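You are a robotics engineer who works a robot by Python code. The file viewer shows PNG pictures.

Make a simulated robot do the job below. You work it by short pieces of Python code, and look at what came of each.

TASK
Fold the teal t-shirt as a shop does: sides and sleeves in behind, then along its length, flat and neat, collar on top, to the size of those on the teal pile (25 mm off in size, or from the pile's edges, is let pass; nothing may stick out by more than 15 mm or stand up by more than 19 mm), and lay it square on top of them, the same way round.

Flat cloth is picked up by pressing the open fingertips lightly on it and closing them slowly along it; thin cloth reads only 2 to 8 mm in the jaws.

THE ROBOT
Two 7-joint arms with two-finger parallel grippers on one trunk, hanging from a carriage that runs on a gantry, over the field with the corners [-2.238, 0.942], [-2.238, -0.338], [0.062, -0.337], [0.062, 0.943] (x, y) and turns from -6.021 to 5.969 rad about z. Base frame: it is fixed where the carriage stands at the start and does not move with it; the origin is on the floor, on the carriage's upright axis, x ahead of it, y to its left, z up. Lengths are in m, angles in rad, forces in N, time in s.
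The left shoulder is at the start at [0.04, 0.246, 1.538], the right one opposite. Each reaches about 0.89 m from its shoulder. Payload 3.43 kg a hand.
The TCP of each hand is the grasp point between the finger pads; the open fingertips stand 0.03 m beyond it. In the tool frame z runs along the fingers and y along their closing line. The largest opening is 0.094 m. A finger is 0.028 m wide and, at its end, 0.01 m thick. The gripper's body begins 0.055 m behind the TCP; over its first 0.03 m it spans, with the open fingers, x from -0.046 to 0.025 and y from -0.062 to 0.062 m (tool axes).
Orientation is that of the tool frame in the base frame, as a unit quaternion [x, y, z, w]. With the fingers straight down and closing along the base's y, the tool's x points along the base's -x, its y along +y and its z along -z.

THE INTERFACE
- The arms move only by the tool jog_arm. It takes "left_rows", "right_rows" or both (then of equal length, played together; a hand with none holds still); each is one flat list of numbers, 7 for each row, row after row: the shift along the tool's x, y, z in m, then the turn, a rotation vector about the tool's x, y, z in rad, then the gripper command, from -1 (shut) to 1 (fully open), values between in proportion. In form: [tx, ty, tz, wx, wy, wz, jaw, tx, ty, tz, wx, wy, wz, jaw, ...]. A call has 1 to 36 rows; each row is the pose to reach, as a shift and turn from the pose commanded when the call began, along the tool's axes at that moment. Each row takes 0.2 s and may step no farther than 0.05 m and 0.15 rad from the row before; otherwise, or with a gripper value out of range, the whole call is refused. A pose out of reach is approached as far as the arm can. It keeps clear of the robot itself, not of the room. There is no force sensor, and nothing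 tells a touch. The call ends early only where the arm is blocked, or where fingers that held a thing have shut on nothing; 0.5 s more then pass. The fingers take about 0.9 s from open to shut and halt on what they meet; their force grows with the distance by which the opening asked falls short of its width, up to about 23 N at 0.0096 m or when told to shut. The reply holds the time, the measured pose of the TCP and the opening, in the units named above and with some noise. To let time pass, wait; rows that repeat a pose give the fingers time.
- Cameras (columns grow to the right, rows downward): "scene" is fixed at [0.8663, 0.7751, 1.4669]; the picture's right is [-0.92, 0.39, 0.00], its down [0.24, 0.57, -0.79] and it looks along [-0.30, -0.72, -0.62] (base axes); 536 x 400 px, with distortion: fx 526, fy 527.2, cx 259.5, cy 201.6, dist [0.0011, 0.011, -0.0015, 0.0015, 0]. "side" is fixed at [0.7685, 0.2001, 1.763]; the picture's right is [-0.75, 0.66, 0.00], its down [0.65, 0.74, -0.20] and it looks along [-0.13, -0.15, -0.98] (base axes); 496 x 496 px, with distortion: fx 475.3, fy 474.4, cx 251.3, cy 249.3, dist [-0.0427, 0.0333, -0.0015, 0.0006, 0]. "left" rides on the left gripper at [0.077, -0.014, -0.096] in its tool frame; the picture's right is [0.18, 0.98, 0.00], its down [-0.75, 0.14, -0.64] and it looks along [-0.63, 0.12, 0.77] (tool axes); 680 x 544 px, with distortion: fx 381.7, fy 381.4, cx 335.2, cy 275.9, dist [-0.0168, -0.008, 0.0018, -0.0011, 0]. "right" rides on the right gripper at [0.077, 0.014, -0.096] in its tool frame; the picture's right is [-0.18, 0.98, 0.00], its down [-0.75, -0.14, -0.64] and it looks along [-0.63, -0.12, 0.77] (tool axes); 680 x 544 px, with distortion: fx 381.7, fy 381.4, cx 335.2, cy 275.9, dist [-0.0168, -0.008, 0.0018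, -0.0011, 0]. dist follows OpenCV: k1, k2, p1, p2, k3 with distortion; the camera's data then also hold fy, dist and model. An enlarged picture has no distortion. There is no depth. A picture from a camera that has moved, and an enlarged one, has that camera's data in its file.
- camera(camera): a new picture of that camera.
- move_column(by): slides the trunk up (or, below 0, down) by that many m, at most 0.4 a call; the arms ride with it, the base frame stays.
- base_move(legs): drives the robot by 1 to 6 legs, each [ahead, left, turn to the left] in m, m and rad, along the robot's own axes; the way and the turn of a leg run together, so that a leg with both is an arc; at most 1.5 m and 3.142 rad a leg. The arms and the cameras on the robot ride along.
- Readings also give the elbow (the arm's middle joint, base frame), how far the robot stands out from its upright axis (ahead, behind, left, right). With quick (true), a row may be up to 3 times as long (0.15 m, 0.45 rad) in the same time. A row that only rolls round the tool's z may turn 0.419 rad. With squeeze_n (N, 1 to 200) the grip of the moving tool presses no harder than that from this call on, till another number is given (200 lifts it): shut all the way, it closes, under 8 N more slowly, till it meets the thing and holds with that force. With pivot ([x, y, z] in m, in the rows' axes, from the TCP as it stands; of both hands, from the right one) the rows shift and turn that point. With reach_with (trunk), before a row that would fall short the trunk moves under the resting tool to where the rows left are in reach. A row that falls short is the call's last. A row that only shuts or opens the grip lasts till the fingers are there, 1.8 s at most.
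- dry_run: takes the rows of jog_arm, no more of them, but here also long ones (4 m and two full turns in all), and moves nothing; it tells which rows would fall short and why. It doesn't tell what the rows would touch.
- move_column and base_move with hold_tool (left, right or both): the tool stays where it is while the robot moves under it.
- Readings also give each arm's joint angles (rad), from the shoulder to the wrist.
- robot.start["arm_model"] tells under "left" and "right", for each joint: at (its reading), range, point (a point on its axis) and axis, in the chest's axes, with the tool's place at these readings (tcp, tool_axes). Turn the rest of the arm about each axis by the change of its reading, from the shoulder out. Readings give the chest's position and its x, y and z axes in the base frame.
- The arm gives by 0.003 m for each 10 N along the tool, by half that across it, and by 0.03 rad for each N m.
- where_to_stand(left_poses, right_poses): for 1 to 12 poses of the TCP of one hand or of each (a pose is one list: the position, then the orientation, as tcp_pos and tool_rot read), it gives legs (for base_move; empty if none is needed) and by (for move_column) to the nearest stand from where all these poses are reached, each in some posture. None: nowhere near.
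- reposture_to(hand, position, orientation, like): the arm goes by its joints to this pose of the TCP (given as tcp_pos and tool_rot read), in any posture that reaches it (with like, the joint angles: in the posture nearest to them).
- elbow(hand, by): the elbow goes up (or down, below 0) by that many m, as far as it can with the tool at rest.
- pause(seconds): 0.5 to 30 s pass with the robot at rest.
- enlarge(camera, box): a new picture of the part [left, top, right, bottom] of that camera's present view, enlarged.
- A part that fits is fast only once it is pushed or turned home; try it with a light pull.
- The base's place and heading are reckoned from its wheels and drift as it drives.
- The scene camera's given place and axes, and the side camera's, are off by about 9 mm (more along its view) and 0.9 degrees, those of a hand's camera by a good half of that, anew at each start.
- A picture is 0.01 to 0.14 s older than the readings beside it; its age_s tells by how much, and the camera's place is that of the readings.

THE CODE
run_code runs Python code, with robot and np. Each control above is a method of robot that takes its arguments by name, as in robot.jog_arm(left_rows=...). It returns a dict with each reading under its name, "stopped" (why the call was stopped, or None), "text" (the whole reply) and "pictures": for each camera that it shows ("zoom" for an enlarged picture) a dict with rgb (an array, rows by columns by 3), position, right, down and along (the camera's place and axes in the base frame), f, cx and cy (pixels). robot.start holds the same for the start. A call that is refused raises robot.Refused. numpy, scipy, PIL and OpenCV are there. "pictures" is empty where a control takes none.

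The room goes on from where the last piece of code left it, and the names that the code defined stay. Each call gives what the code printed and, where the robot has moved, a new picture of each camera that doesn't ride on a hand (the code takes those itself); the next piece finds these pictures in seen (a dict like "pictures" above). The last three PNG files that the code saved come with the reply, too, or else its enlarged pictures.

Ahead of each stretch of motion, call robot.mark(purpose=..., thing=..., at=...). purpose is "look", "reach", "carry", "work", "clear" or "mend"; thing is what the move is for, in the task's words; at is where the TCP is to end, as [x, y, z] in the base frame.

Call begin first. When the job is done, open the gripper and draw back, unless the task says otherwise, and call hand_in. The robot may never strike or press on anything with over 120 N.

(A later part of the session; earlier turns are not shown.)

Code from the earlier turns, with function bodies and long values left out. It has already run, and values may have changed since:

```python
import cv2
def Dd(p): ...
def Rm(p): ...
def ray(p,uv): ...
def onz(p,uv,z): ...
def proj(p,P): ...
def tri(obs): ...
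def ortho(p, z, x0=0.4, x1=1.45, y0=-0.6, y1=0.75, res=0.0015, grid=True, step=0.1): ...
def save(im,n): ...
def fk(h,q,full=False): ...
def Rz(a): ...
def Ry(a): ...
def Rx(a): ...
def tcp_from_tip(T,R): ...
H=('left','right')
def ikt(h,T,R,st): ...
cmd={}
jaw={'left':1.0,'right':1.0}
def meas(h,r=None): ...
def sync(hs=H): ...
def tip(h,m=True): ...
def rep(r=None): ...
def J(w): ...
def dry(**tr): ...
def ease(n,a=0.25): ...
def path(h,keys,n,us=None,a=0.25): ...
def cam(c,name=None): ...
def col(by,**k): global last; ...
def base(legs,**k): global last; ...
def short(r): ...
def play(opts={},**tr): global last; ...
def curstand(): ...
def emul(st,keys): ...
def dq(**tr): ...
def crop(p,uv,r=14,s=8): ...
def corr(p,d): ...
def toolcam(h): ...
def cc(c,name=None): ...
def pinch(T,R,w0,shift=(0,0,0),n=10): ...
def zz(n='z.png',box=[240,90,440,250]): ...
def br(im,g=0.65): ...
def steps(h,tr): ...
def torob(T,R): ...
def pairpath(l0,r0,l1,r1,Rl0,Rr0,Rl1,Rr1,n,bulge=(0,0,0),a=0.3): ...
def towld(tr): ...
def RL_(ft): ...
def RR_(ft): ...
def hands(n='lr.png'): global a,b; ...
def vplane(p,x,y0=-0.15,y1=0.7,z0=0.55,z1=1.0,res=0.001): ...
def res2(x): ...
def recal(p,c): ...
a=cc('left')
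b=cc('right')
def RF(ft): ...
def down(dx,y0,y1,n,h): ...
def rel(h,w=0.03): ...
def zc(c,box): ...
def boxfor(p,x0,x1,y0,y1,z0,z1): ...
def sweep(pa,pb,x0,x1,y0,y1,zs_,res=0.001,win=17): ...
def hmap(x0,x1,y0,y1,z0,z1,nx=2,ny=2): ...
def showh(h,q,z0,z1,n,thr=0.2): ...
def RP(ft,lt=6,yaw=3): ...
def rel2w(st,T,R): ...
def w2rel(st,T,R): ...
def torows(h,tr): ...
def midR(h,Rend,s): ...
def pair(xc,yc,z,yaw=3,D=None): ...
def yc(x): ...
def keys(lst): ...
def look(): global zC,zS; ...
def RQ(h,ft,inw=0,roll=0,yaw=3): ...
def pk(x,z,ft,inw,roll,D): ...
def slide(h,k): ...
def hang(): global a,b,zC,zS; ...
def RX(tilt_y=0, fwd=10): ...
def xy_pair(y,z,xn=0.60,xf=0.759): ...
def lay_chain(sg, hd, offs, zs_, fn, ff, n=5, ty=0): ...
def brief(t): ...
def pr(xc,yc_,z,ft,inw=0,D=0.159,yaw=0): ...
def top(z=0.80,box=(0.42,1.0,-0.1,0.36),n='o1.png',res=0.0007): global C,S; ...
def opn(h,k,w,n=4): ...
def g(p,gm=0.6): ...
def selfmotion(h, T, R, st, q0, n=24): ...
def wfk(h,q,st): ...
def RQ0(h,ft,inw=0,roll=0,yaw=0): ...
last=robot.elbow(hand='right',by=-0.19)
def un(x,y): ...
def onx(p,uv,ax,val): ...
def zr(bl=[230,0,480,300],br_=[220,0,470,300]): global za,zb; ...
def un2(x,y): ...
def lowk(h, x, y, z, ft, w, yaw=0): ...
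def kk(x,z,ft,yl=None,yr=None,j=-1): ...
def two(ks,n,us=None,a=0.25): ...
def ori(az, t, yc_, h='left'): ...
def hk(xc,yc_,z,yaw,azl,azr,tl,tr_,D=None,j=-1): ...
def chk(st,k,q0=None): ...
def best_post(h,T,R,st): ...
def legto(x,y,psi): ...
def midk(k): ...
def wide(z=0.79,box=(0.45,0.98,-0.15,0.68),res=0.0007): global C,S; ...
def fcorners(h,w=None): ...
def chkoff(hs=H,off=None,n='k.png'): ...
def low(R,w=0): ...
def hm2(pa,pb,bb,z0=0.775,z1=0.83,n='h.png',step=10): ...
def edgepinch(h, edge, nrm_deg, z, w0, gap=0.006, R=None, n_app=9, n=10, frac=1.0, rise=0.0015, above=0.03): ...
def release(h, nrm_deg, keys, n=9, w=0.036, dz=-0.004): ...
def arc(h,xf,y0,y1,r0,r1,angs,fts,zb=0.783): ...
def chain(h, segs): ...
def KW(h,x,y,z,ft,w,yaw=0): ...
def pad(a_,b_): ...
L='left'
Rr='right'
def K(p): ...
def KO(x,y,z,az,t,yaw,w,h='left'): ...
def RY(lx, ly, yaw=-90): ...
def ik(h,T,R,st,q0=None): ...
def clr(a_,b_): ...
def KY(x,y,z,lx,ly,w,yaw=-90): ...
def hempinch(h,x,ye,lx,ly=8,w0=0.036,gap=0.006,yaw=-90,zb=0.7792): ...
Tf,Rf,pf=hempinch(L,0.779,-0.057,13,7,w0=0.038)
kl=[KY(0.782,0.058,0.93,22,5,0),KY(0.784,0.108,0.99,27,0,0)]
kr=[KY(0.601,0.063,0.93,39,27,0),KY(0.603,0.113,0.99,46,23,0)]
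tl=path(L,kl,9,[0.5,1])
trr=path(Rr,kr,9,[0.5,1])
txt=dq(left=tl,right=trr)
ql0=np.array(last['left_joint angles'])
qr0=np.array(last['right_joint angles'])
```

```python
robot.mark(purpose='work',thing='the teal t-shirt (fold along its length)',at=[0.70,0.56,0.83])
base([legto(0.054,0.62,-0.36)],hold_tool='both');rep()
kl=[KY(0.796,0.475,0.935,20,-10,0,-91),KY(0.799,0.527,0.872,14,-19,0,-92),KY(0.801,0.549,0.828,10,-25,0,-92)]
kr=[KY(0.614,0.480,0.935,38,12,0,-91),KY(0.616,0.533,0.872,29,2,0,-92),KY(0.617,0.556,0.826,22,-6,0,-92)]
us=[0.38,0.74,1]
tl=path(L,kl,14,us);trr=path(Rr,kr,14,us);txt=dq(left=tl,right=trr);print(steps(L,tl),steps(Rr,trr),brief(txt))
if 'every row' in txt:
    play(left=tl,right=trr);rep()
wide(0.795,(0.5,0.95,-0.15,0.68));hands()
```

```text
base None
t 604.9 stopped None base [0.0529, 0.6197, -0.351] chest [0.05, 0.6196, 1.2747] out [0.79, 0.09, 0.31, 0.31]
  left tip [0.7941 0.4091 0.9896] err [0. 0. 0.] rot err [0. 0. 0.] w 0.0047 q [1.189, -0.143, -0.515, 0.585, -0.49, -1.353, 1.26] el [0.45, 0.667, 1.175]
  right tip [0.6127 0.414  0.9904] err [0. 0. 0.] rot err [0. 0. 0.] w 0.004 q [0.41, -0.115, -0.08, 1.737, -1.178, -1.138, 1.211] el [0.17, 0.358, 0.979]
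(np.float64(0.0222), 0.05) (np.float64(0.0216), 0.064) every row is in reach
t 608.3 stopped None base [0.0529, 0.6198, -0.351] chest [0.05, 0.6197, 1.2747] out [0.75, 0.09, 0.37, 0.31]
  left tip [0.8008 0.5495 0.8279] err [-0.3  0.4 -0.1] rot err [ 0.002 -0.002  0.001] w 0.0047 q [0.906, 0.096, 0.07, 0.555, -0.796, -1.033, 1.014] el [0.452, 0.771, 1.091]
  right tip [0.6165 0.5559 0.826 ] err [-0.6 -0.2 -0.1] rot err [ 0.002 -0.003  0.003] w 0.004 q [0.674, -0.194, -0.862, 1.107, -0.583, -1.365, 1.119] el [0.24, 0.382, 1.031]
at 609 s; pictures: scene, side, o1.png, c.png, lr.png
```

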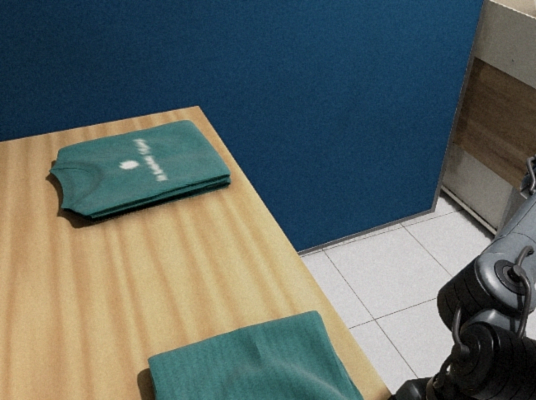

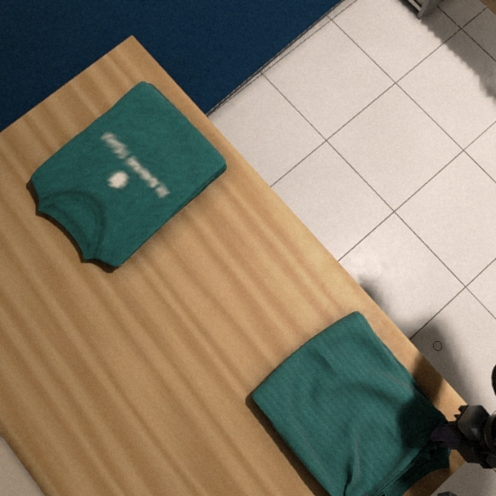

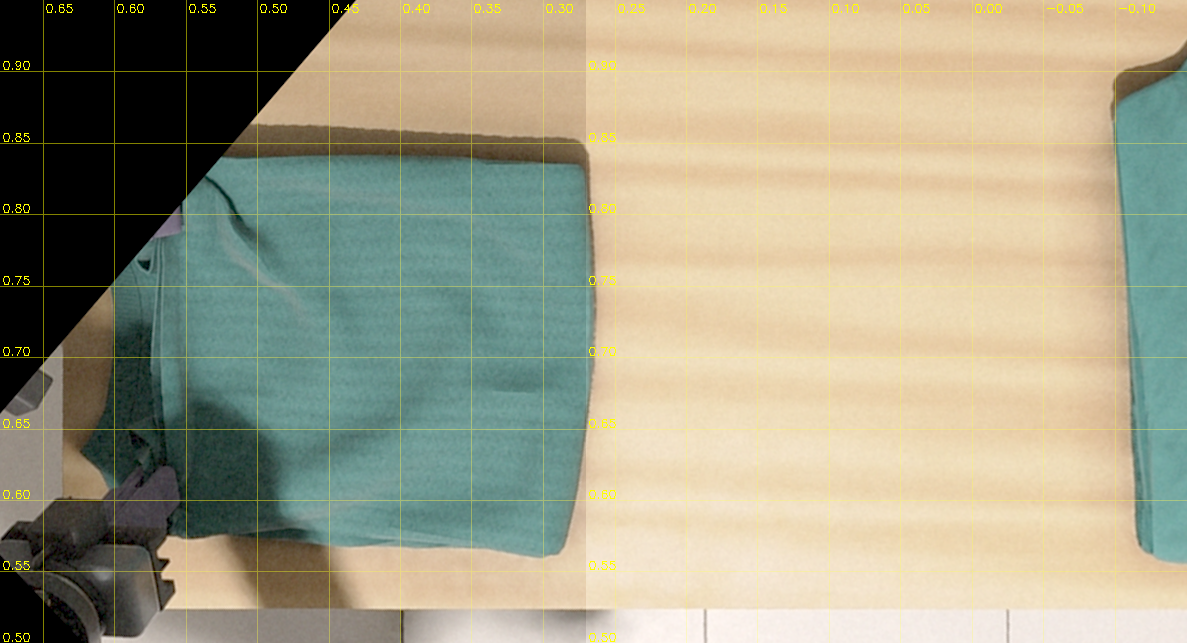

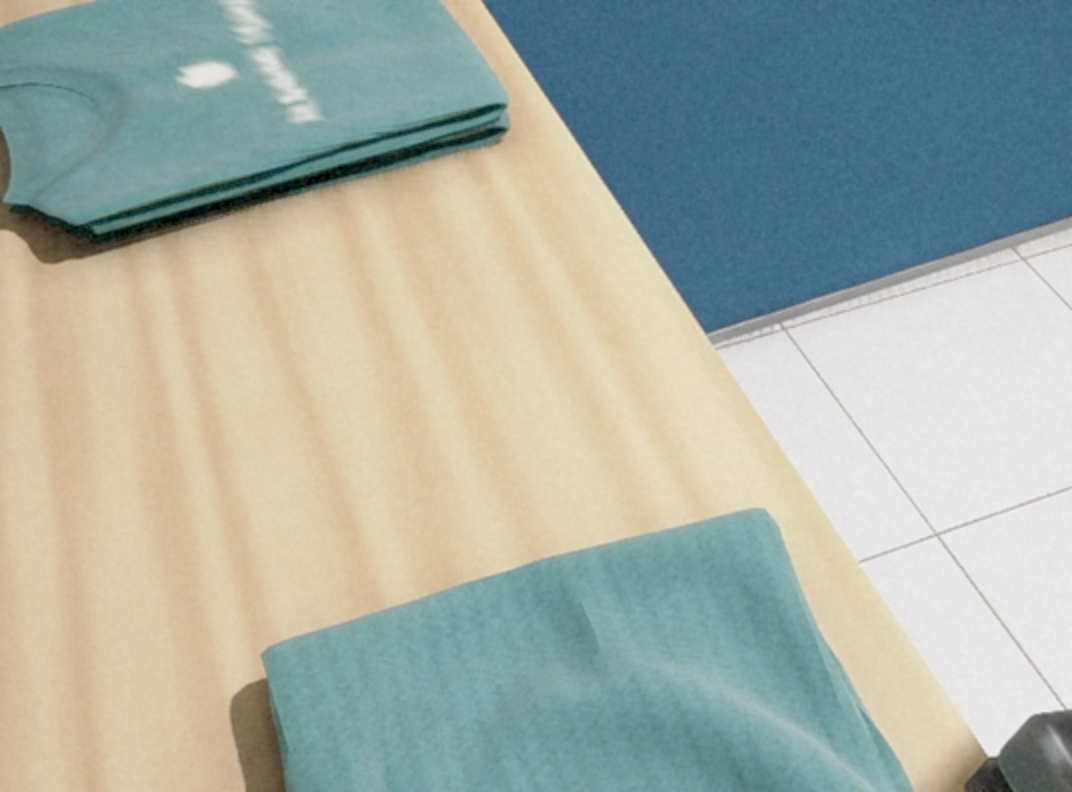

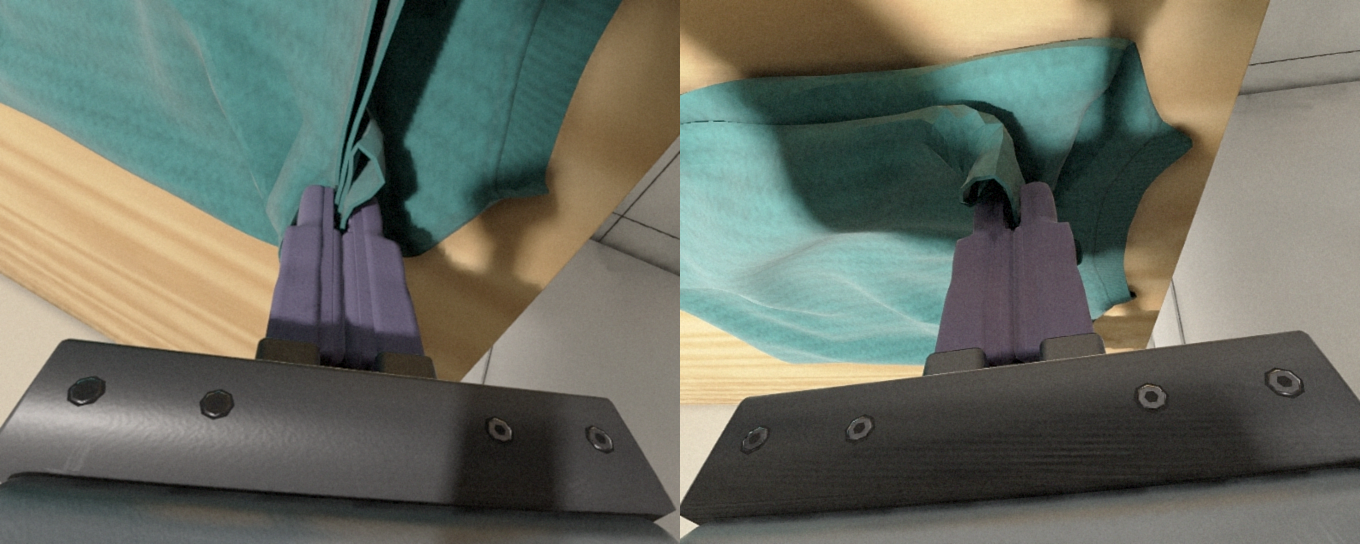

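```python
def relseq(h,x,y,z,lx,ly,dx,endk):
    return chain(h,[([KY(x,y,z,lx,ly,0,-92)],4),[KY(x,y+0.005,z,lx,ly,0.018,-92),KY(x,y+0.014,z+0.001,lx,ly,0.036,-92),KY(x,y+0.015,z+0.001,lx,ly,0.036,-92)],
      ([KY(x+dx*0.3,y+0.032,z+0.001,lx,ly+2,0.036,-92),KY(x+dx,y+0.062,z+0.004,lx,ly+4,0.036,-92),KY(x+dx,y+0.062,z+0.04,lx+2,ly+4,0.03,-92),endk],15,[0.2,0.45,0.7,1],0.15)])
tl=relseq(L,0.801,0.556,0.808,10,-22,0.014,KY(0.812,0.575,0.885,16,-10,0.02,-92))
trr=relseq(Rr,0.616,0.563,0.806,20,-6,-0.016,KY(0.595,0.57,0.885,30,6,0.02,-92))
txt=dq(left=tl,right=trr);print(len(tl),steps(L,tl),steps(Rr,trr),brief(txt))
if 'every row' in txt:
    robot.mark(purpose='clear',thing='hem of the teal t-shirt',at=list(tcp_from_tip(tl[-1][0],tl[-1][1])))
    play(left=tl,right=trr);rep()
    hands()
    S=cc('side');pS=zc('side',boxfor(S,0.53,0.87,0.24,0.65,0.79,0.80));save(br(ortho(pS,0.80,0.52,0.88,0.23,0.66,0.0005,step=0.05),0.55),'o1.png')
```

```text
22 (np.float64(0.0175), 0.04) (np.float64(0.0208), 0.05) every row is in reach
t 613.7 stopped None base [0.0529, 0.6198, -0.351] chest [0.0502, 0.6198, 1.2747] out [0.75, 0.09, 0.35, 0.31]
  left tip [0.8123 0.5753 0.8857] err [0.4 0.2 0.7] rot err [ 0.004  0.002 -0.003] w 0.0212 q [0.904, 0.119, -0.099, 0.799, -0.845, -1.285, 1.189] el [0.452, 0.774, 1.091]
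  right tip [0.5949 0.5702 0.8851] err [-0.1  0.3  0.1] rot err [-0.002 -0.001 -0.002] w 0.0212 q [0.513, -0.122, -0.733, 1.471, -0.67, -1.363, 1.178] el [0.197, 0.37, 0.995]
at 614 s; pictures: scene, side, lr.png, o1.png
```

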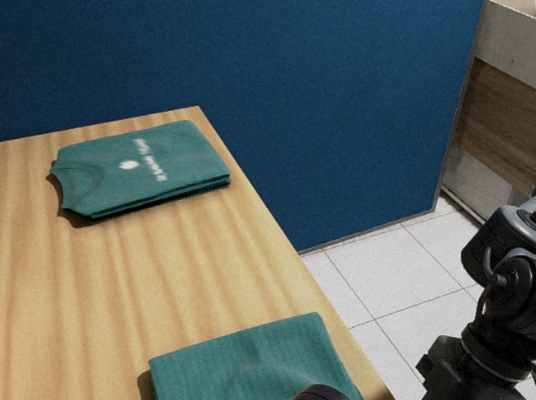

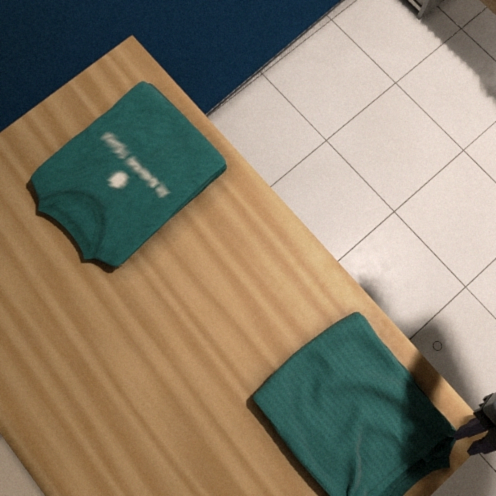

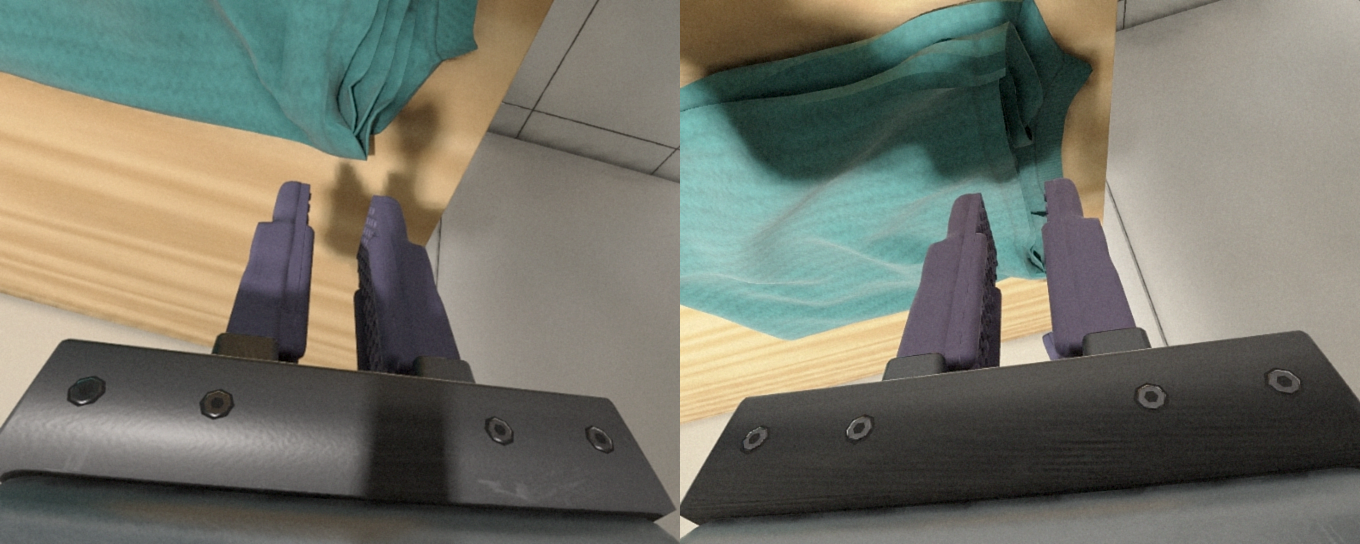

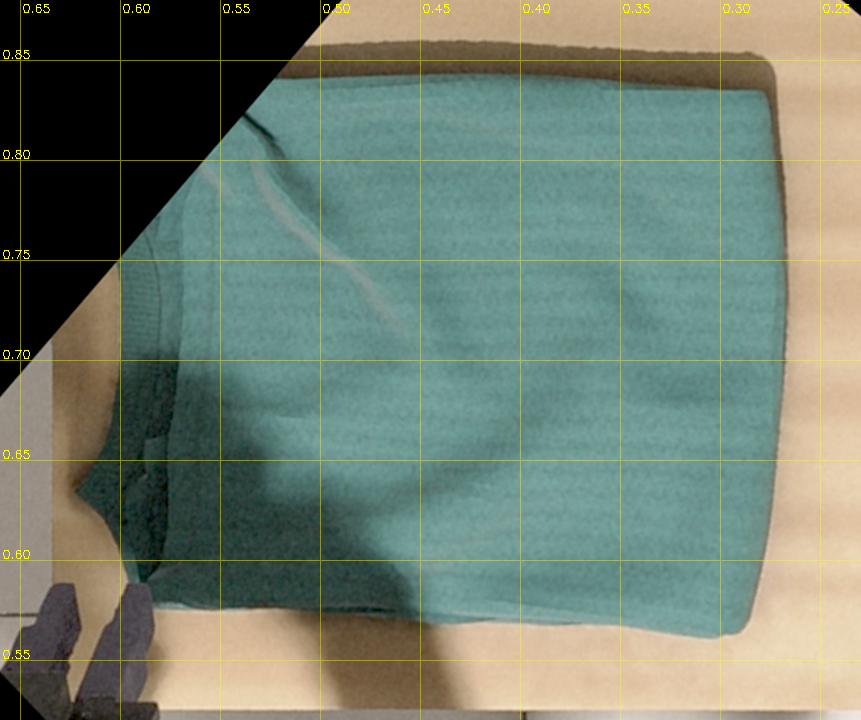

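```python
pL=zc('left',[240,0,500,200]);pR=zc('right',[200,0,460,200])
save(np.hstack([g(pL,0.5),g(pR,0.5)]),'z.png')
```

```text
at 614 s; pictures: z.png
```

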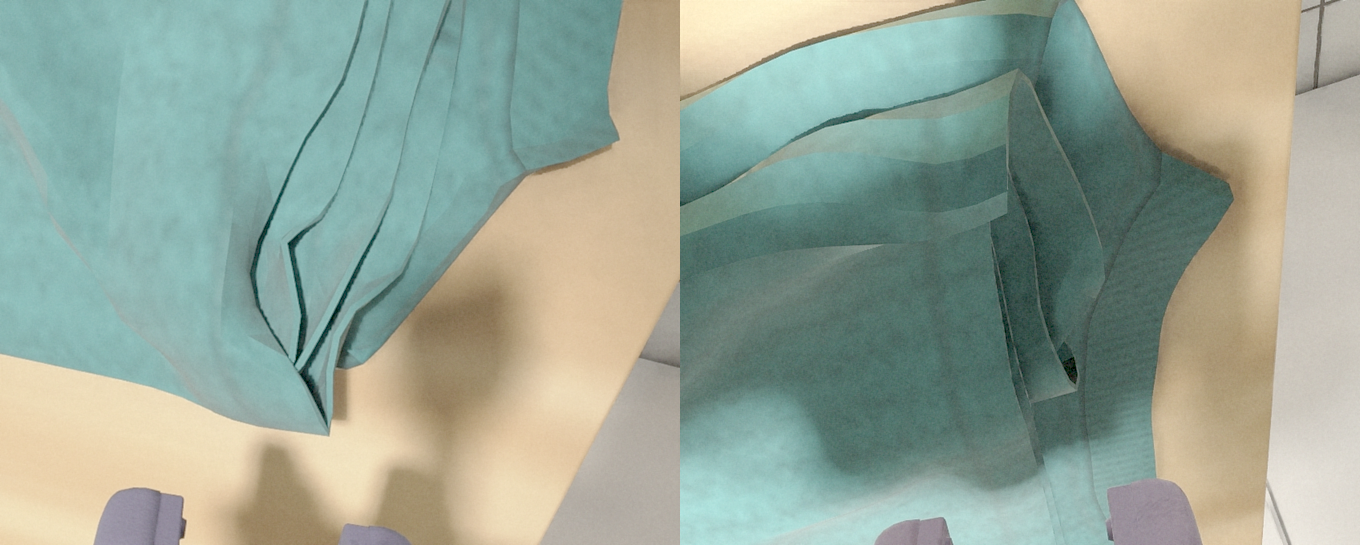

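```python
DH=0.195;ZP=0.7885
def fixz(tr,zp): return [(np.array([T[0],T[1],zp+low(R)]),R,j) for T,R,j in tr]
k0=hk(0.702,0.41,ZP,-92.4,-34,12,24,27)
ks=[hk(0.727,0.39,ZP,-65,-32,5,25,26),hk(0.745,0.37,ZP,-35,-30,-2,24,25),hk(0.74,0.36,ZP,-8,-28,-6,20,25),hk(0.715,0.36,ZP,0,-28,-6,17,21),hk(0.667,0.36,ZP,0,-28,-6,14,16)]
up=lambda k,dz:(k[0]+[0,0,dz+low(k[1])],k[1],-1)
app={h:path(h,[up(k0[h],0.055),up(k0[h],0.0)],12,[0.62,1]) for h in H}
print({h:steps(h,app[h]) for h in H},brief(dq(**app)))
c0={h:cmd[h] for h in H};j0=dict(jaw)
for h in H: cmd[h]=(tcp_from_tip(app[h][-1][0],app[h][-1][1]),app[h][-1][1]);jaw[h]=-1
sp={h:fixz(t,ZP) for h,t in two(ks,24,[0.24,0.48,0.7,0.82,1],0.15).items()}
print({h:steps(h,sp[h]) for h in H})
for h in H: cmd[h]=c0[h];jaw[h]=j0[h]
print(dq(**{h:app[h]+sp[h] for h in H}))
```

```text
{'left': (np.float64(0.0391), 0.017), 'right': (np.float64(0.0363), 0.011)} left hand : row 7, 8, 9, 10, 11, 12 (row 7: the arm is stretched; short by 0.011 m an
{'left': (np.float64(0.0157), 0.104), 'right': (np.float64(0.0165), 0.107)}
left hand would fall short: row 7, 8, 9, 10, 11, 12, 13, 14, 15, 16, 17, 18, 19, 20, 21, 22, 23, 24 (row 7: the arm is stretched; short by 0.011 m and 0.017 rad; another posture of the arm reaches the last pose; with reach_with the robot looks for a place from which the rows are in reach)
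at 614 s; pictures: scene, side
```

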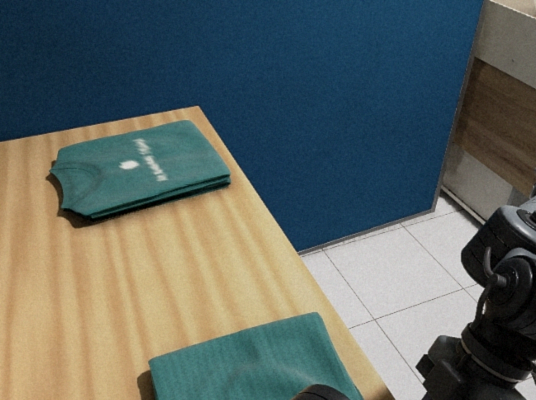

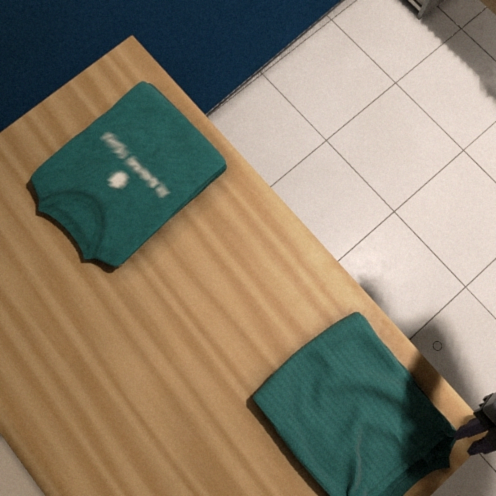

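```python
robot.mark(purpose='reach',thing='the folded teal t-shirt (to turn it)',at=[0.70,0.41,0.82])
base([legto(0.055,0.455,-0.33)]);rep()
def plan_spin(tl0=20,tr0=27,yf=0.36):
    k0=hk(0.702,0.41,ZP,-92.4,-26,20,tl0,tr0)
    ks=[hk(0.727,0.39,ZP,-65,-22,12,tl0,tr0-1),hk(0.745,yf+0.01,ZP,-35,-20,6,tl0-1,25),hk(0.74,yf,ZP,-8,-18,4,16,25),hk(0.715,yf,ZP,0,-18,4,14,21),hk(0.667,yf,ZP,0,-18,4,14,16)]
    app={h:path(h,[up(k0[h],0.04),up(k0[h],0.0)],9,[0.55,1]) for h in H}
    c0={h:cmd[h] for h in H};j0=dict(jaw)
    for h in H: cmd[h]=(tcp_from_tip(app[h][-1][0],app[h][-1][1]),app[h][-1][1]);jaw[h]=-1
    sp={h:fixz(t,ZP) for h,t in two(ks,26,[0.24,0.48,0.7,0.82,1],0.15).items()}
    for h in H: cmd[h]=c0[h];jaw[h]=j0[h]
    return app,sp
app,sp=plan_spin()
print({h:steps(h,app[h]+sp[h]) for h in H},dq(**{h:app[h]+sp[h] for h in H}))
```

```text
base None
t 615.6 stopped None base [0.0521, 0.4546, -0.333] chest [0.0522, 0.4563, 1.2747] out [0.75, 0.09, 0.35, 0.31]
  left tip [0.8152 0.4275 0.8857] err [0. 0. 0.] rot err [0. 0. 0.] w 0.0212 q [0.904, 0.119, -0.098, 0.799, -0.845, -1.283, 1.189] el [0.451, 0.618, 1.091]
  right tip [0.598  0.4182 0.8851] err [0. 0. 0.] rot err [0. 0. 0.] w 0.0212 q [0.513, -0.124, -0.733, 1.47, -0.67, -1.365, 1.178] el [0.204, 0.209, 0.995]
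{'left': (np.float64(0.0163), 0.096), 'right': (np.float64(0.0152), 0.098)} every row is in reach
at 616 s; pictures: scene, side
```

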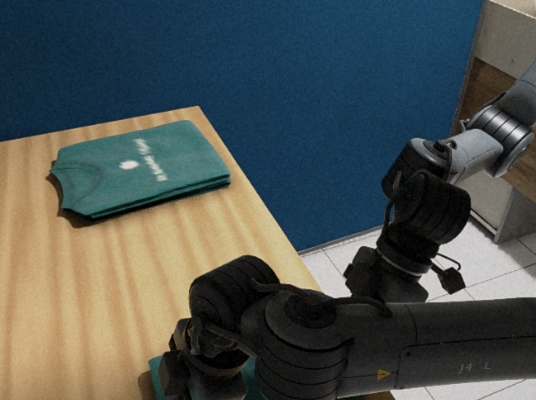

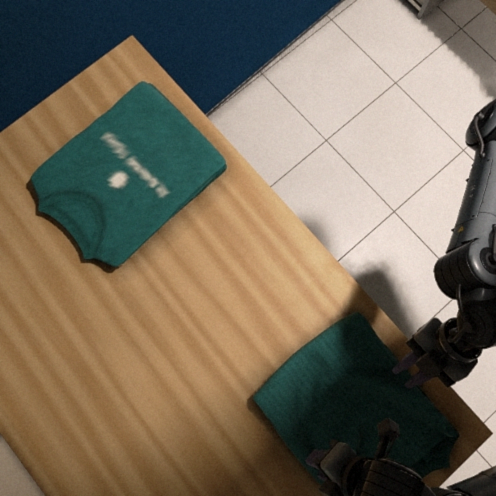

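```python
for h in H: app[h]=[(T,R,-1) for T,R,j in app[h]]
robot.mark(purpose='reach',thing='the folded teal t-shirt (to turn it)',at=list(tcp_from_tip(app[L][-1][0],app[L][-1][1])))
play(**app);rep();hands()
```

```text
t 617.7 stopped None base [0.0521, 0.4544, -0.333] chest [0.0525, 0.4558, 1.2749] out [0.74, 0.09, 0.34, 0.31]
  left tip [0.8002 0.4048 0.7948] err [ 0.8 -1.1  2.1] rot err [-0.    -0.     0.001] w 0.0 q [0.843, 0.117, -0.326, 0.686, -0.606, -1.042, 1.079] el [0.437, 0.615, 1.072]
  right tip [0.6054 0.4134 0.7957] err [ 0.7 -0.7  1.5] rot err [ 0.001 -0.003  0.003] w 0.0 q [0.524, -0.103, -0.771, 1.225, -0.576, -1.127, 1.098] el [0.205, 0.203, 0.996]
at 618 s; pictures: scene, side, lr.png
```

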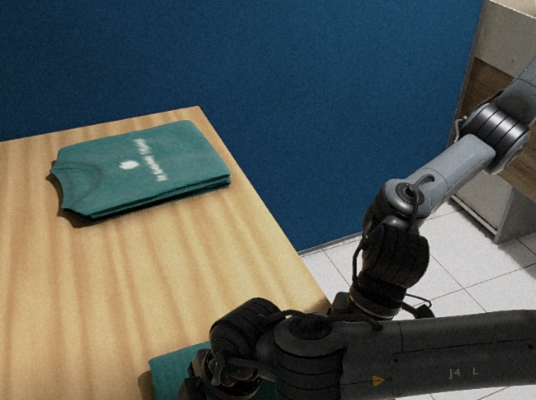

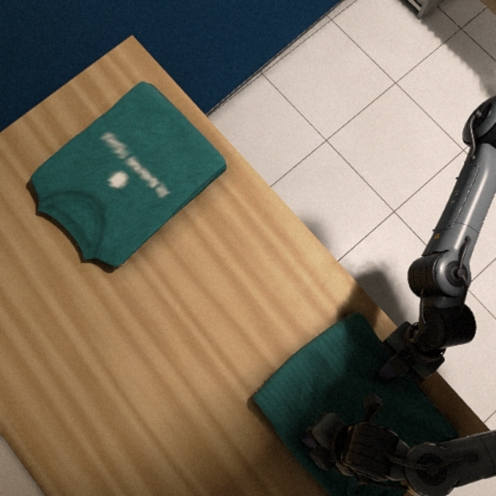

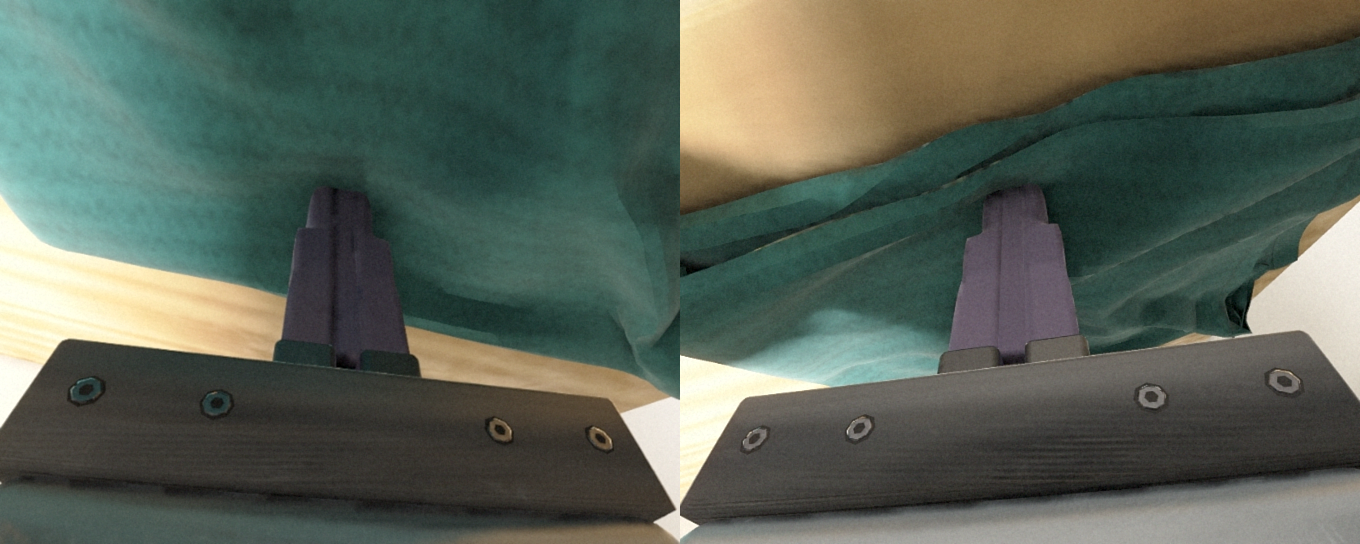

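```python
ks=[hk(0.727,0.39,ZP,-65,-22,12,20,26),hk(0.745,0.37,ZP,-35,-20,6,19,25),hk(0.745,0.36,ZP,-10,-18,4,17,25),hk(0.738,0.36,ZP,0,-18,4,16,24)]
sp={h:fixz(t,ZP) for h,t in two(ks,22,[0.3,0.6,0.86,1],0.15).items()}
txt=dq(**sp);print({h:steps(h,sp[h]) for h in H},brief(txt))
if 'every row' in txt:
    robot.mark(purpose='work',thing='the folded teal t-shirt (turn its open end to the table edge)',at=list(tcp_from_tip(sp[L][-1][0],sp[L][-1][1])))
    play(**sp);rep();hands()
    S=cc('side');pS=zc('side',boxfor(S,0.48,0.92,0.17,0.55,0.79,0.80));save(br(ortho(pS,0.795,0.48,0.92,0.17,0.55,0.0005,step=0.05),0.5),'o1.png')
```

```text
{'left': (np.float64(0.009), 0.091), 'right': (np.float64(0.0143), 0.093)} every row is in reach
t 622.6 stopped None base [0.0521, 0.4543, -0.333] chest [0.0526, 0.4557, 1.2748] out [0.73, 0.09, 0.3, 0.32]
  left tip [0.7394 0.4563 0.7933] err [ 1.3 -1.1  2.2] rot err [-0.003 -0.006 -0.002] w 0.0 q [0.483, -0.009, -0.052, 1.213, 0.012, -1.414, 1.941] el [0.344, 0.611, 0.989]
  right tip [0.7382 0.2624 0.7922] err [ 0.2 -0.2  0.6] rot err [ 0.004 -0.001  0.005] w 0.0 q [1.058, -0.297, -0.478, 0.169, -0.314, -0.777, -1.086] el [0.323, 0.221, 1.142]
at 623 s; pictures: scene, side, lr.png, o1.png
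```

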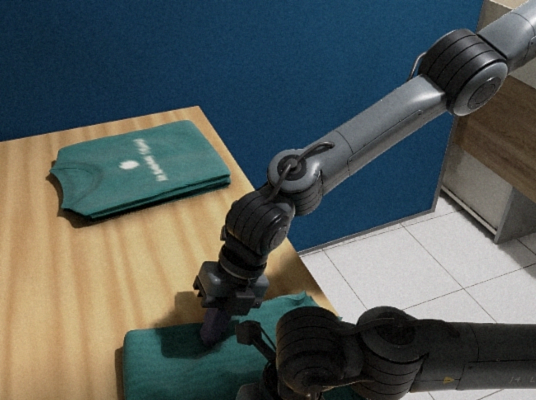

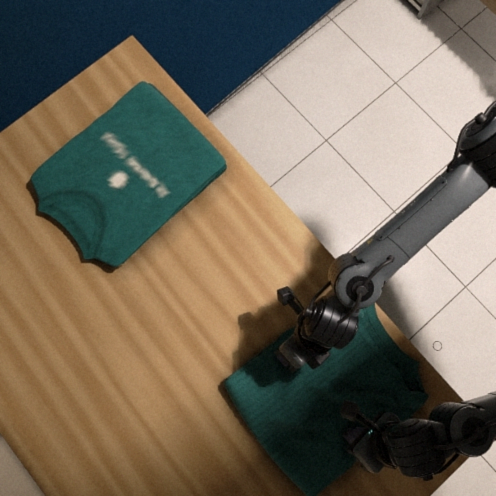

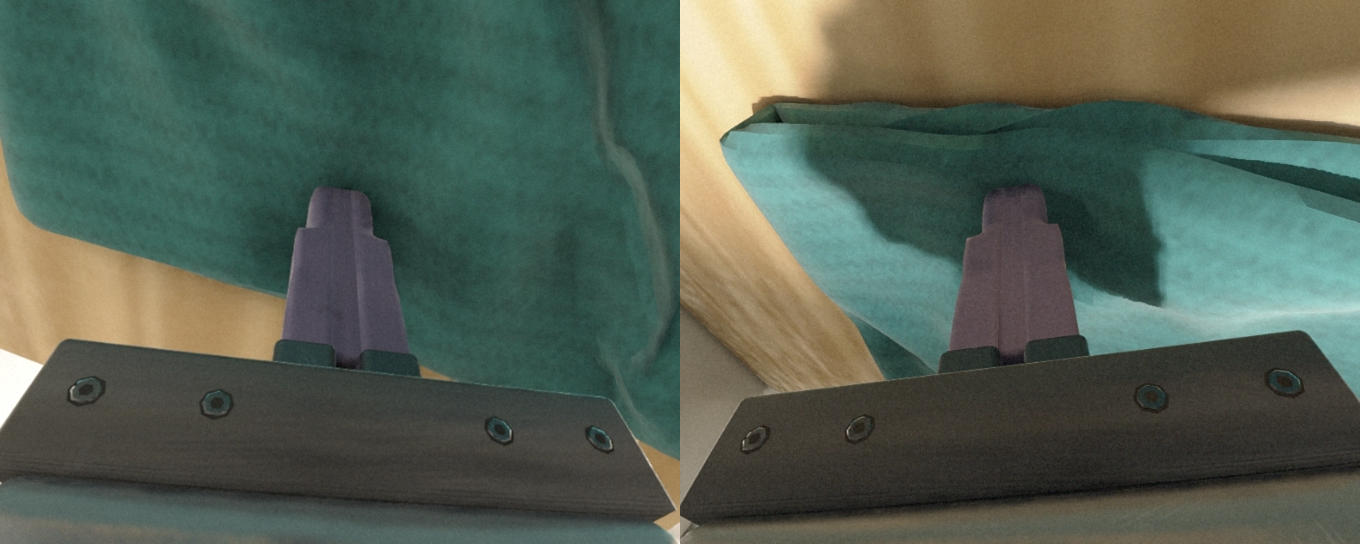

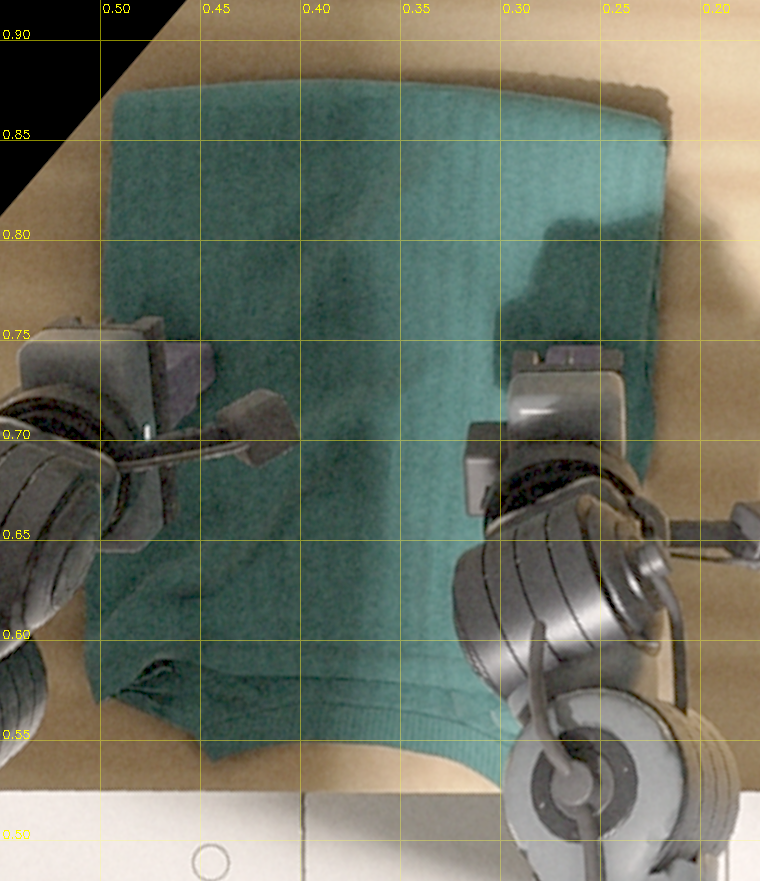

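```python
ks=[hk(0.70,0.36,ZP,3.0,-18,4,15,20),hk(0.648,0.36,ZP,3.5,-18,4,14,16)]
sp={h:fixz(t,ZP) for h,t in two(ks,11,[0.45,1],0.2).items()}
txt=dq(**sp);print({h:steps(h,sp[h]) for h in H},brief(txt))
if 'every row' in txt:
    robot.mark(purpose='work',thing='the folded teal t-shirt (slide its open end over the table edge)',at=list(tcp_from_tip(sp[L][-1][0],sp[L][-1][1])))
    play(**sp);rep();hands()
    S=cc('side');pS=zc('side',boxfor(S,0.42,0.82,0.17,0.55,0.79,0.80));save(br(ortho(pS,0.795,0.42,0.82,0.17,0.55,0.0005,step=0.05),0.5),'o1.png')
```

```text
{'left': (np.float64(0.0104), 0.013), 'right': (np.float64(0.0102), 0.021)} every row is in reach
t 625.6 stopped None base [0.0521, 0.4543, -0.333] chest [0.0527, 0.4557, 1.274] out [0.66, 0.09, 0.3, 0.31]
  left tip [0.6437 0.456  0.7926] err [ 1.6 -1.3  1.7] rot err [-0.004 -0.004  0.004] w 0.0 q [0.237, 0.003, -0.164, 1.571, 0.112, -1.56, 2.019] el [0.273, 0.636, 0.952]
  right tip [0.6547 0.2615 0.7916] err [ 0.6 -1.1  1.2] rot err [-0.    -0.006 -0.004] w 0.0 q [0.745, -0.093, -0.525, 0.873, -0.745, -1.185, -0.719] el [0.259, 0.173, 1.046]
at 626 s; pictures: scene, side, lr.png, o1.png
```

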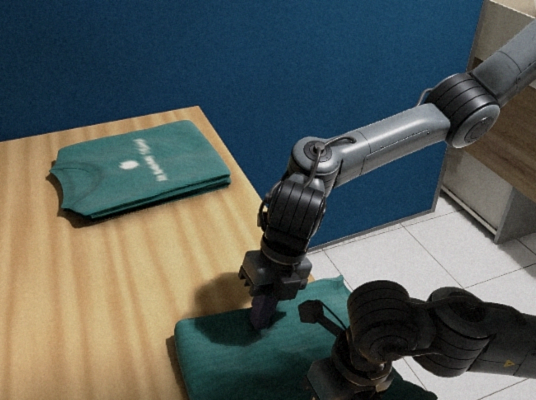

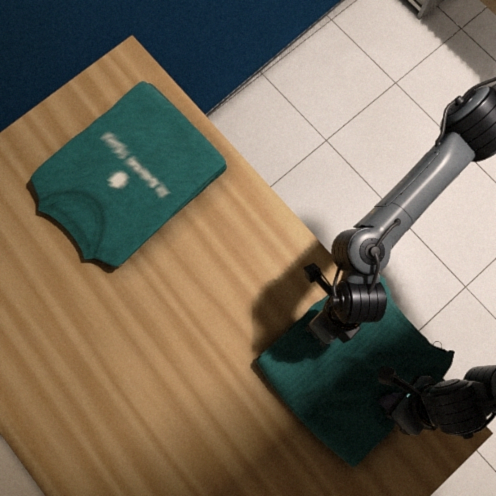

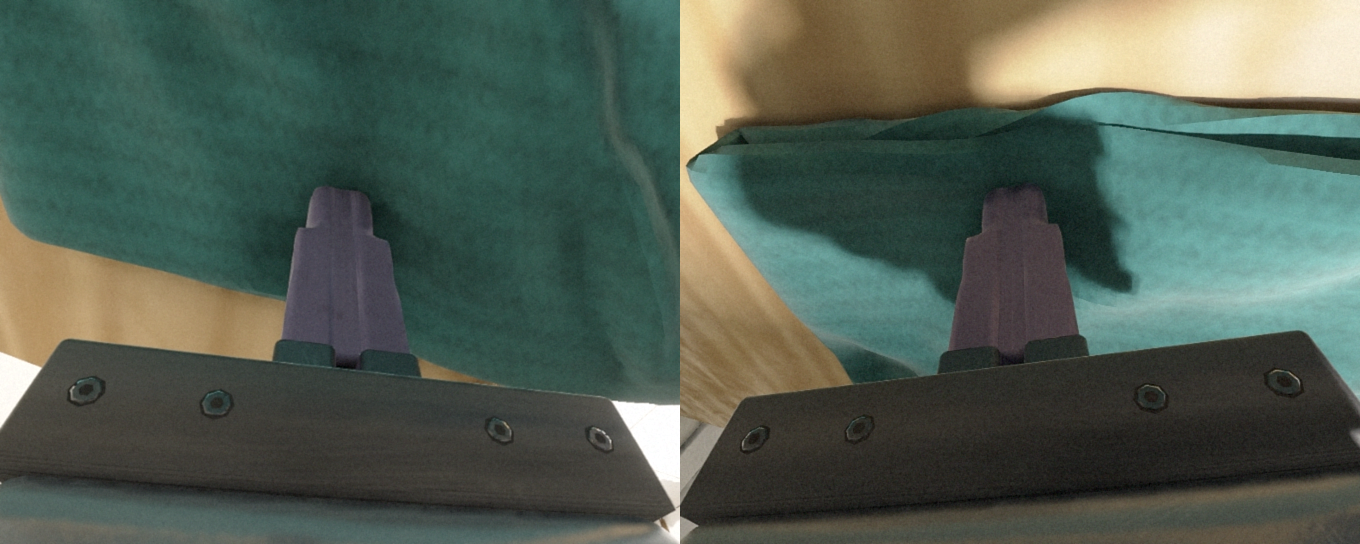

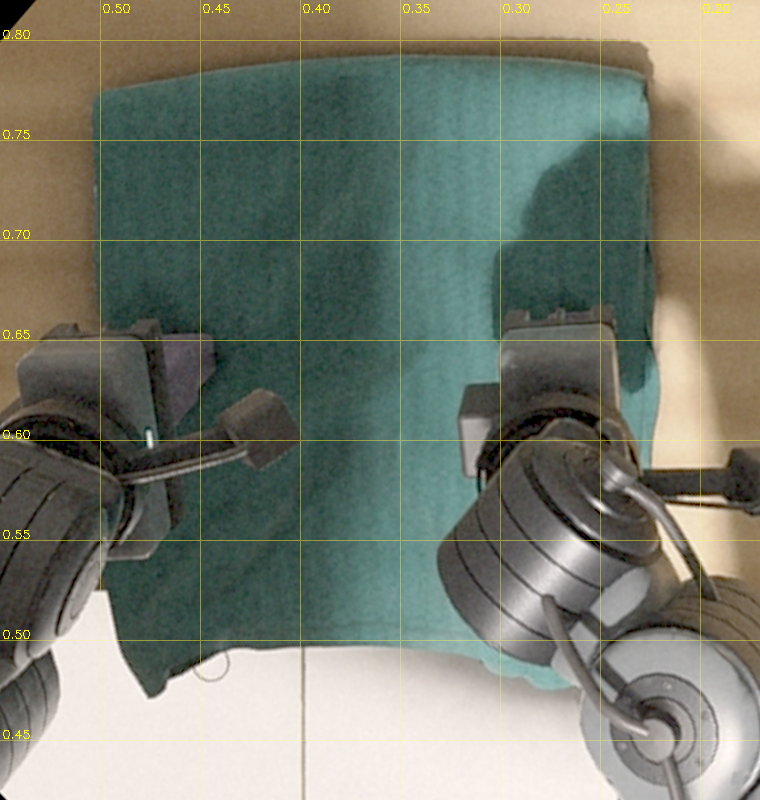

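```python
YL,YR=0.467,0.258
Q1={'left':[-0.2,0.3,-0.5,1.5,0.6,0.3,2.0],'right':[-0.2,0.3,-0.5,1.5,0.4,0.3,-1.2]}
for xb in (-0.04,-0.10,-0.16):
  for ch in (1.18,1.274):
    st=(xb,0.3625,0,ch);s='%s %s'%(xb,ch)
    for x,z,ft in ((0.44,0.84,75),(0.43,0.74,105),(0.52,0.77,115),(0.51,0.80,90),(0.56,0.95,70)):
        ql,ml,sl=ik(L,(x,YL,z),RQ0(L,ft),st,Q1[L]);qr,mr,sr=ik(Rr,(x,YR,z),RQ0(Rr,ft),st,Q1[Rr])
        s+=' | %.2f %.2f c%.2f'%(ml,mr,clr(sl,sr))
    print(s)
```

```text
-0.04 1.18 | 0.41 0.41 c0.05 | 0.53 0.53 c0.05 | 0.42 0.42 c0.05 | 0.60 0.60 c0.05 | 0.48 0.48 c0.05
-0.04 1.274 | 0.60 0.60 c0.05 | 0.29 0.29 c0.05 | 0.21 0.22 c0.05 | 0.58 0.58 c0.05 | 0.60 0.60 c0.05
-0.1 1.18 | 0.54 0.54 c0.05 | 0.51 0.51 c0.05 | 0.32 0.32 c0.05 | 0.60 0.60 c0.05 | 0.60 0.65 c0.05
-0.1 1.274 | 0.60 0.60 c0.05 | 0.23 0.23 c0.05 | -0.36 -0.36 c0.05 | 0.56 0.56 c0.05 | 0.60 0.60 c0.05
-0.16 1.18 | 0.60 0.60 c0.05 | 0.46 0.46 c0.05 | 0.20 0.20 c0.05 | 0.60 0.60 c0.05 | 0.60 0.73 c0.05
-0.16 1.274 | 0.60 0.60 c0.05 | 0.19 0.19 c0.05 | -1.30 -1.30 c0.05 | 0.50 0.50 c0.05 | 0.60 0.60 c0.05
at 626 s; pictures: none, as the robot has not moved
```

```python
def rel_to(T,R,st_new,st_old,dz=0):
    Rb=Rz(st_old[2]-st_new[2]);p=np.array(T)-[st_new[0],st_new[1],0]
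    return Rb@p+[st_old[0],st_old[1],dz],Rb@R
stn=(-0.05,0.3625,0.0);sto=last['robot x, y, heading']
tr={}
for h,y in ((L,YL),(Rr,YR)):
    T,R=rel_to((0.425,y,0.80),RQ0(h,82),stn,sto,0.085)
    tr[h]=path(h,[(tip(h,False)+[-0.008,0,0.04],cmd[h][1],-1),(T,R,J(0.07))],15,[0.25,1],0.2)
    print(T.round(3))
txt=dq(**tr);print({h:steps(h,tr[h]) for h in H},brief(txt))
if 'every row' in txt:
    robot.mark(purpose='reach',thing='open end of the folded teal t-shirt',at=[0.47,0.3625,0.76])
    if play(**tr):
        base([legto(*stn)]);col(-0.085)
    rep();hands()
    S=cc('side');pS=zc('side',boxfor(S,0.42,0.82,0.17,0.55,0.79,0.80));save(br(ortho(pS,0.79,0.40,0.82,0.17,0.55,0.0005,step=0.05),0.5),'o1.png')
```

```text
[0.535 0.398 0.885]
[0.467 0.2   0.885]
{'left': (np.float64(0.0175), 0.133), 'right': (np.float64(0.029), 0.13)} every row is in reach
base None
col None
t 633.8 stopped None base [-0.0456, 0.3662, -0.005] chest [-0.0494, 0.364, 1.1896] out [0.48, 0.09, 0.44, 0.45]
  left tip [0.4269 0.466  0.8009] err [0. 0. 0.] rot err [0. 0. 0.] w 0.0688 q [0.183, 0.476, -1.339, 1.859, 1.278, -0.382, 1.784] el [0.055, 0.739, 0.881]
  right tip [0.426  0.2562 0.8012] err [0. 0. 0.] rot err [0. 0. 0.] w 0.0702 q [0.387, 0.511, -1.606, 1.836, 1.464, -0.499, -1.286] el [0.106, -0.021, 0.901]
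at 634 s; pictures: scene, side, lr.png, o1.png
```

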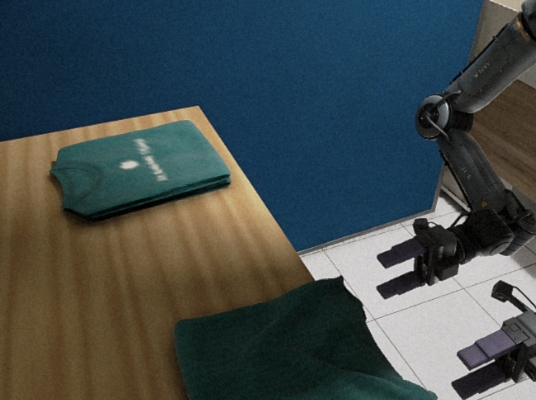

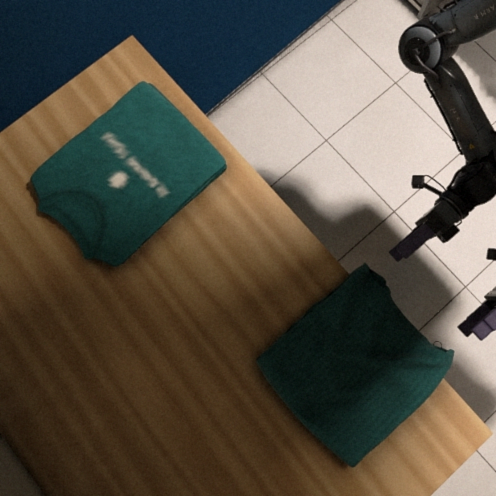

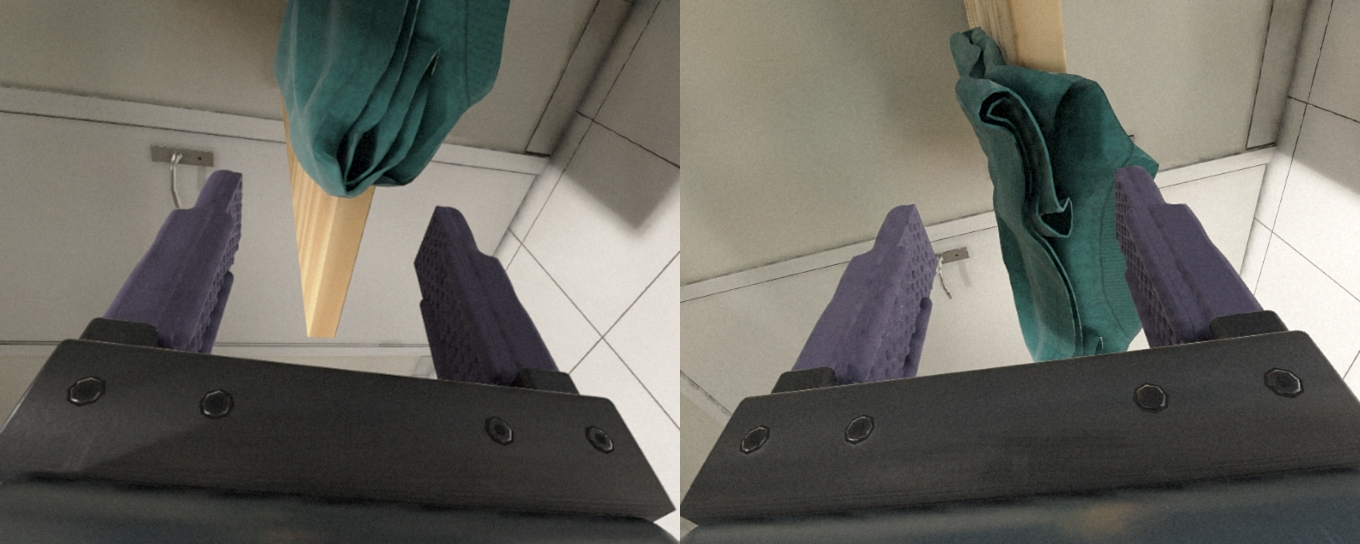

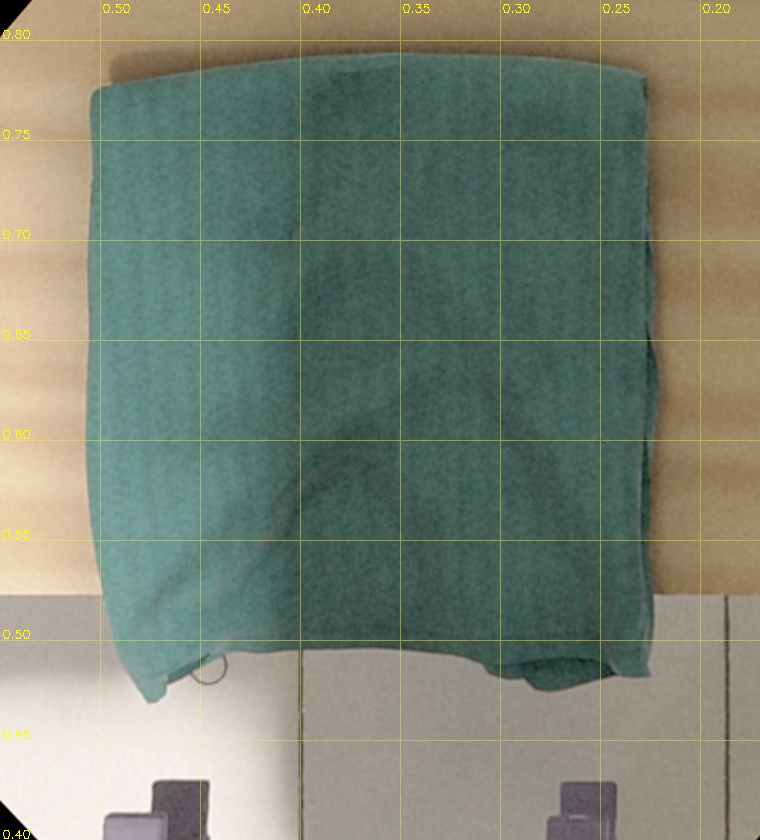

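```python
pL=zc('left',[260,0,520,230]);pR=zc('right',[250,10,510,370])
A=np.rot90(g(pL,0.5),-1);B=np.rot90(g(pR,0.5),-1)
save(A,'z.png');save(cv2.resize(B,None,fx=1.5,fy=1.5),'c.png')
for nm,p,uvs in (('R',b,{'shoulder corner':(1100-680,86),'collar tip':(1158-680,167),'neck':(1137-680,300),'hem corner':(990-680,97),'flap corner':(1068-680,205),'edge':(1060-680,73)}),
                 ('L',a,{'shoulder corner':(407,185),'collar tip':(491,92),'neck':(508,5),'hem corner':(346,196),'flap':(437,55)})):
    for k,uv in uvs.items(): print(nm,k,[onx(p,uv,0,x).round(3).tolist() for x in (0.48,0.50,0.515)])
```

```text
R shoulder corner [[0.48, 0.231, 0.751], [0.5, 0.237, 0.745], [0.515, 0.241, 0.74]]
R collar tip [[0.48, 0.277, 0.722], [0.5, 0.288, 0.713], [0.515, 0.296, 0.706]]
R neck [[0.48, 0.371, 0.732], [0.5, 0.392, 0.724], [0.515, 0.408, 0.717]]
R hem corner [[0.48, 0.225, 0.8], [0.5, 0.23, 0.799], [0.515, 0.234, 0.799]]
R flap corner [[0.48, 0.287, 0.771], [0.5, 0.299, 0.768], [0.515, 0.308, 0.765]]
R edge [[0.48, 0.222, 0.768], [0.5, 0.227, 0.764], [0.515, 0.23, 0.761]]
L shoulder corner [[0.48, 0.474, 0.753], [0.5, 0.483, 0.744], [0.515, 0.491, 0.737]]
L collar tip [[0.48, 0.424, 0.728], [0.5, 0.427, 0.715], [0.515, 0.43, 0.706]]
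L neck [[0.48, 0.391, 0.735], [0.5, 0.391, 0.724], [0.515, 0.391, 0.716]]
L hem corner [[0.48, 0.484, 0.784], [0.5, 0.494, 0.779], [0.515, 0.502, 0.775]]
L flap [[0.48, 0.413, 0.759], [0.5, 0.416, 0.75], [0.515, 0.418, 0.744]]
at 634 s; pictures: z.png, c.png
```

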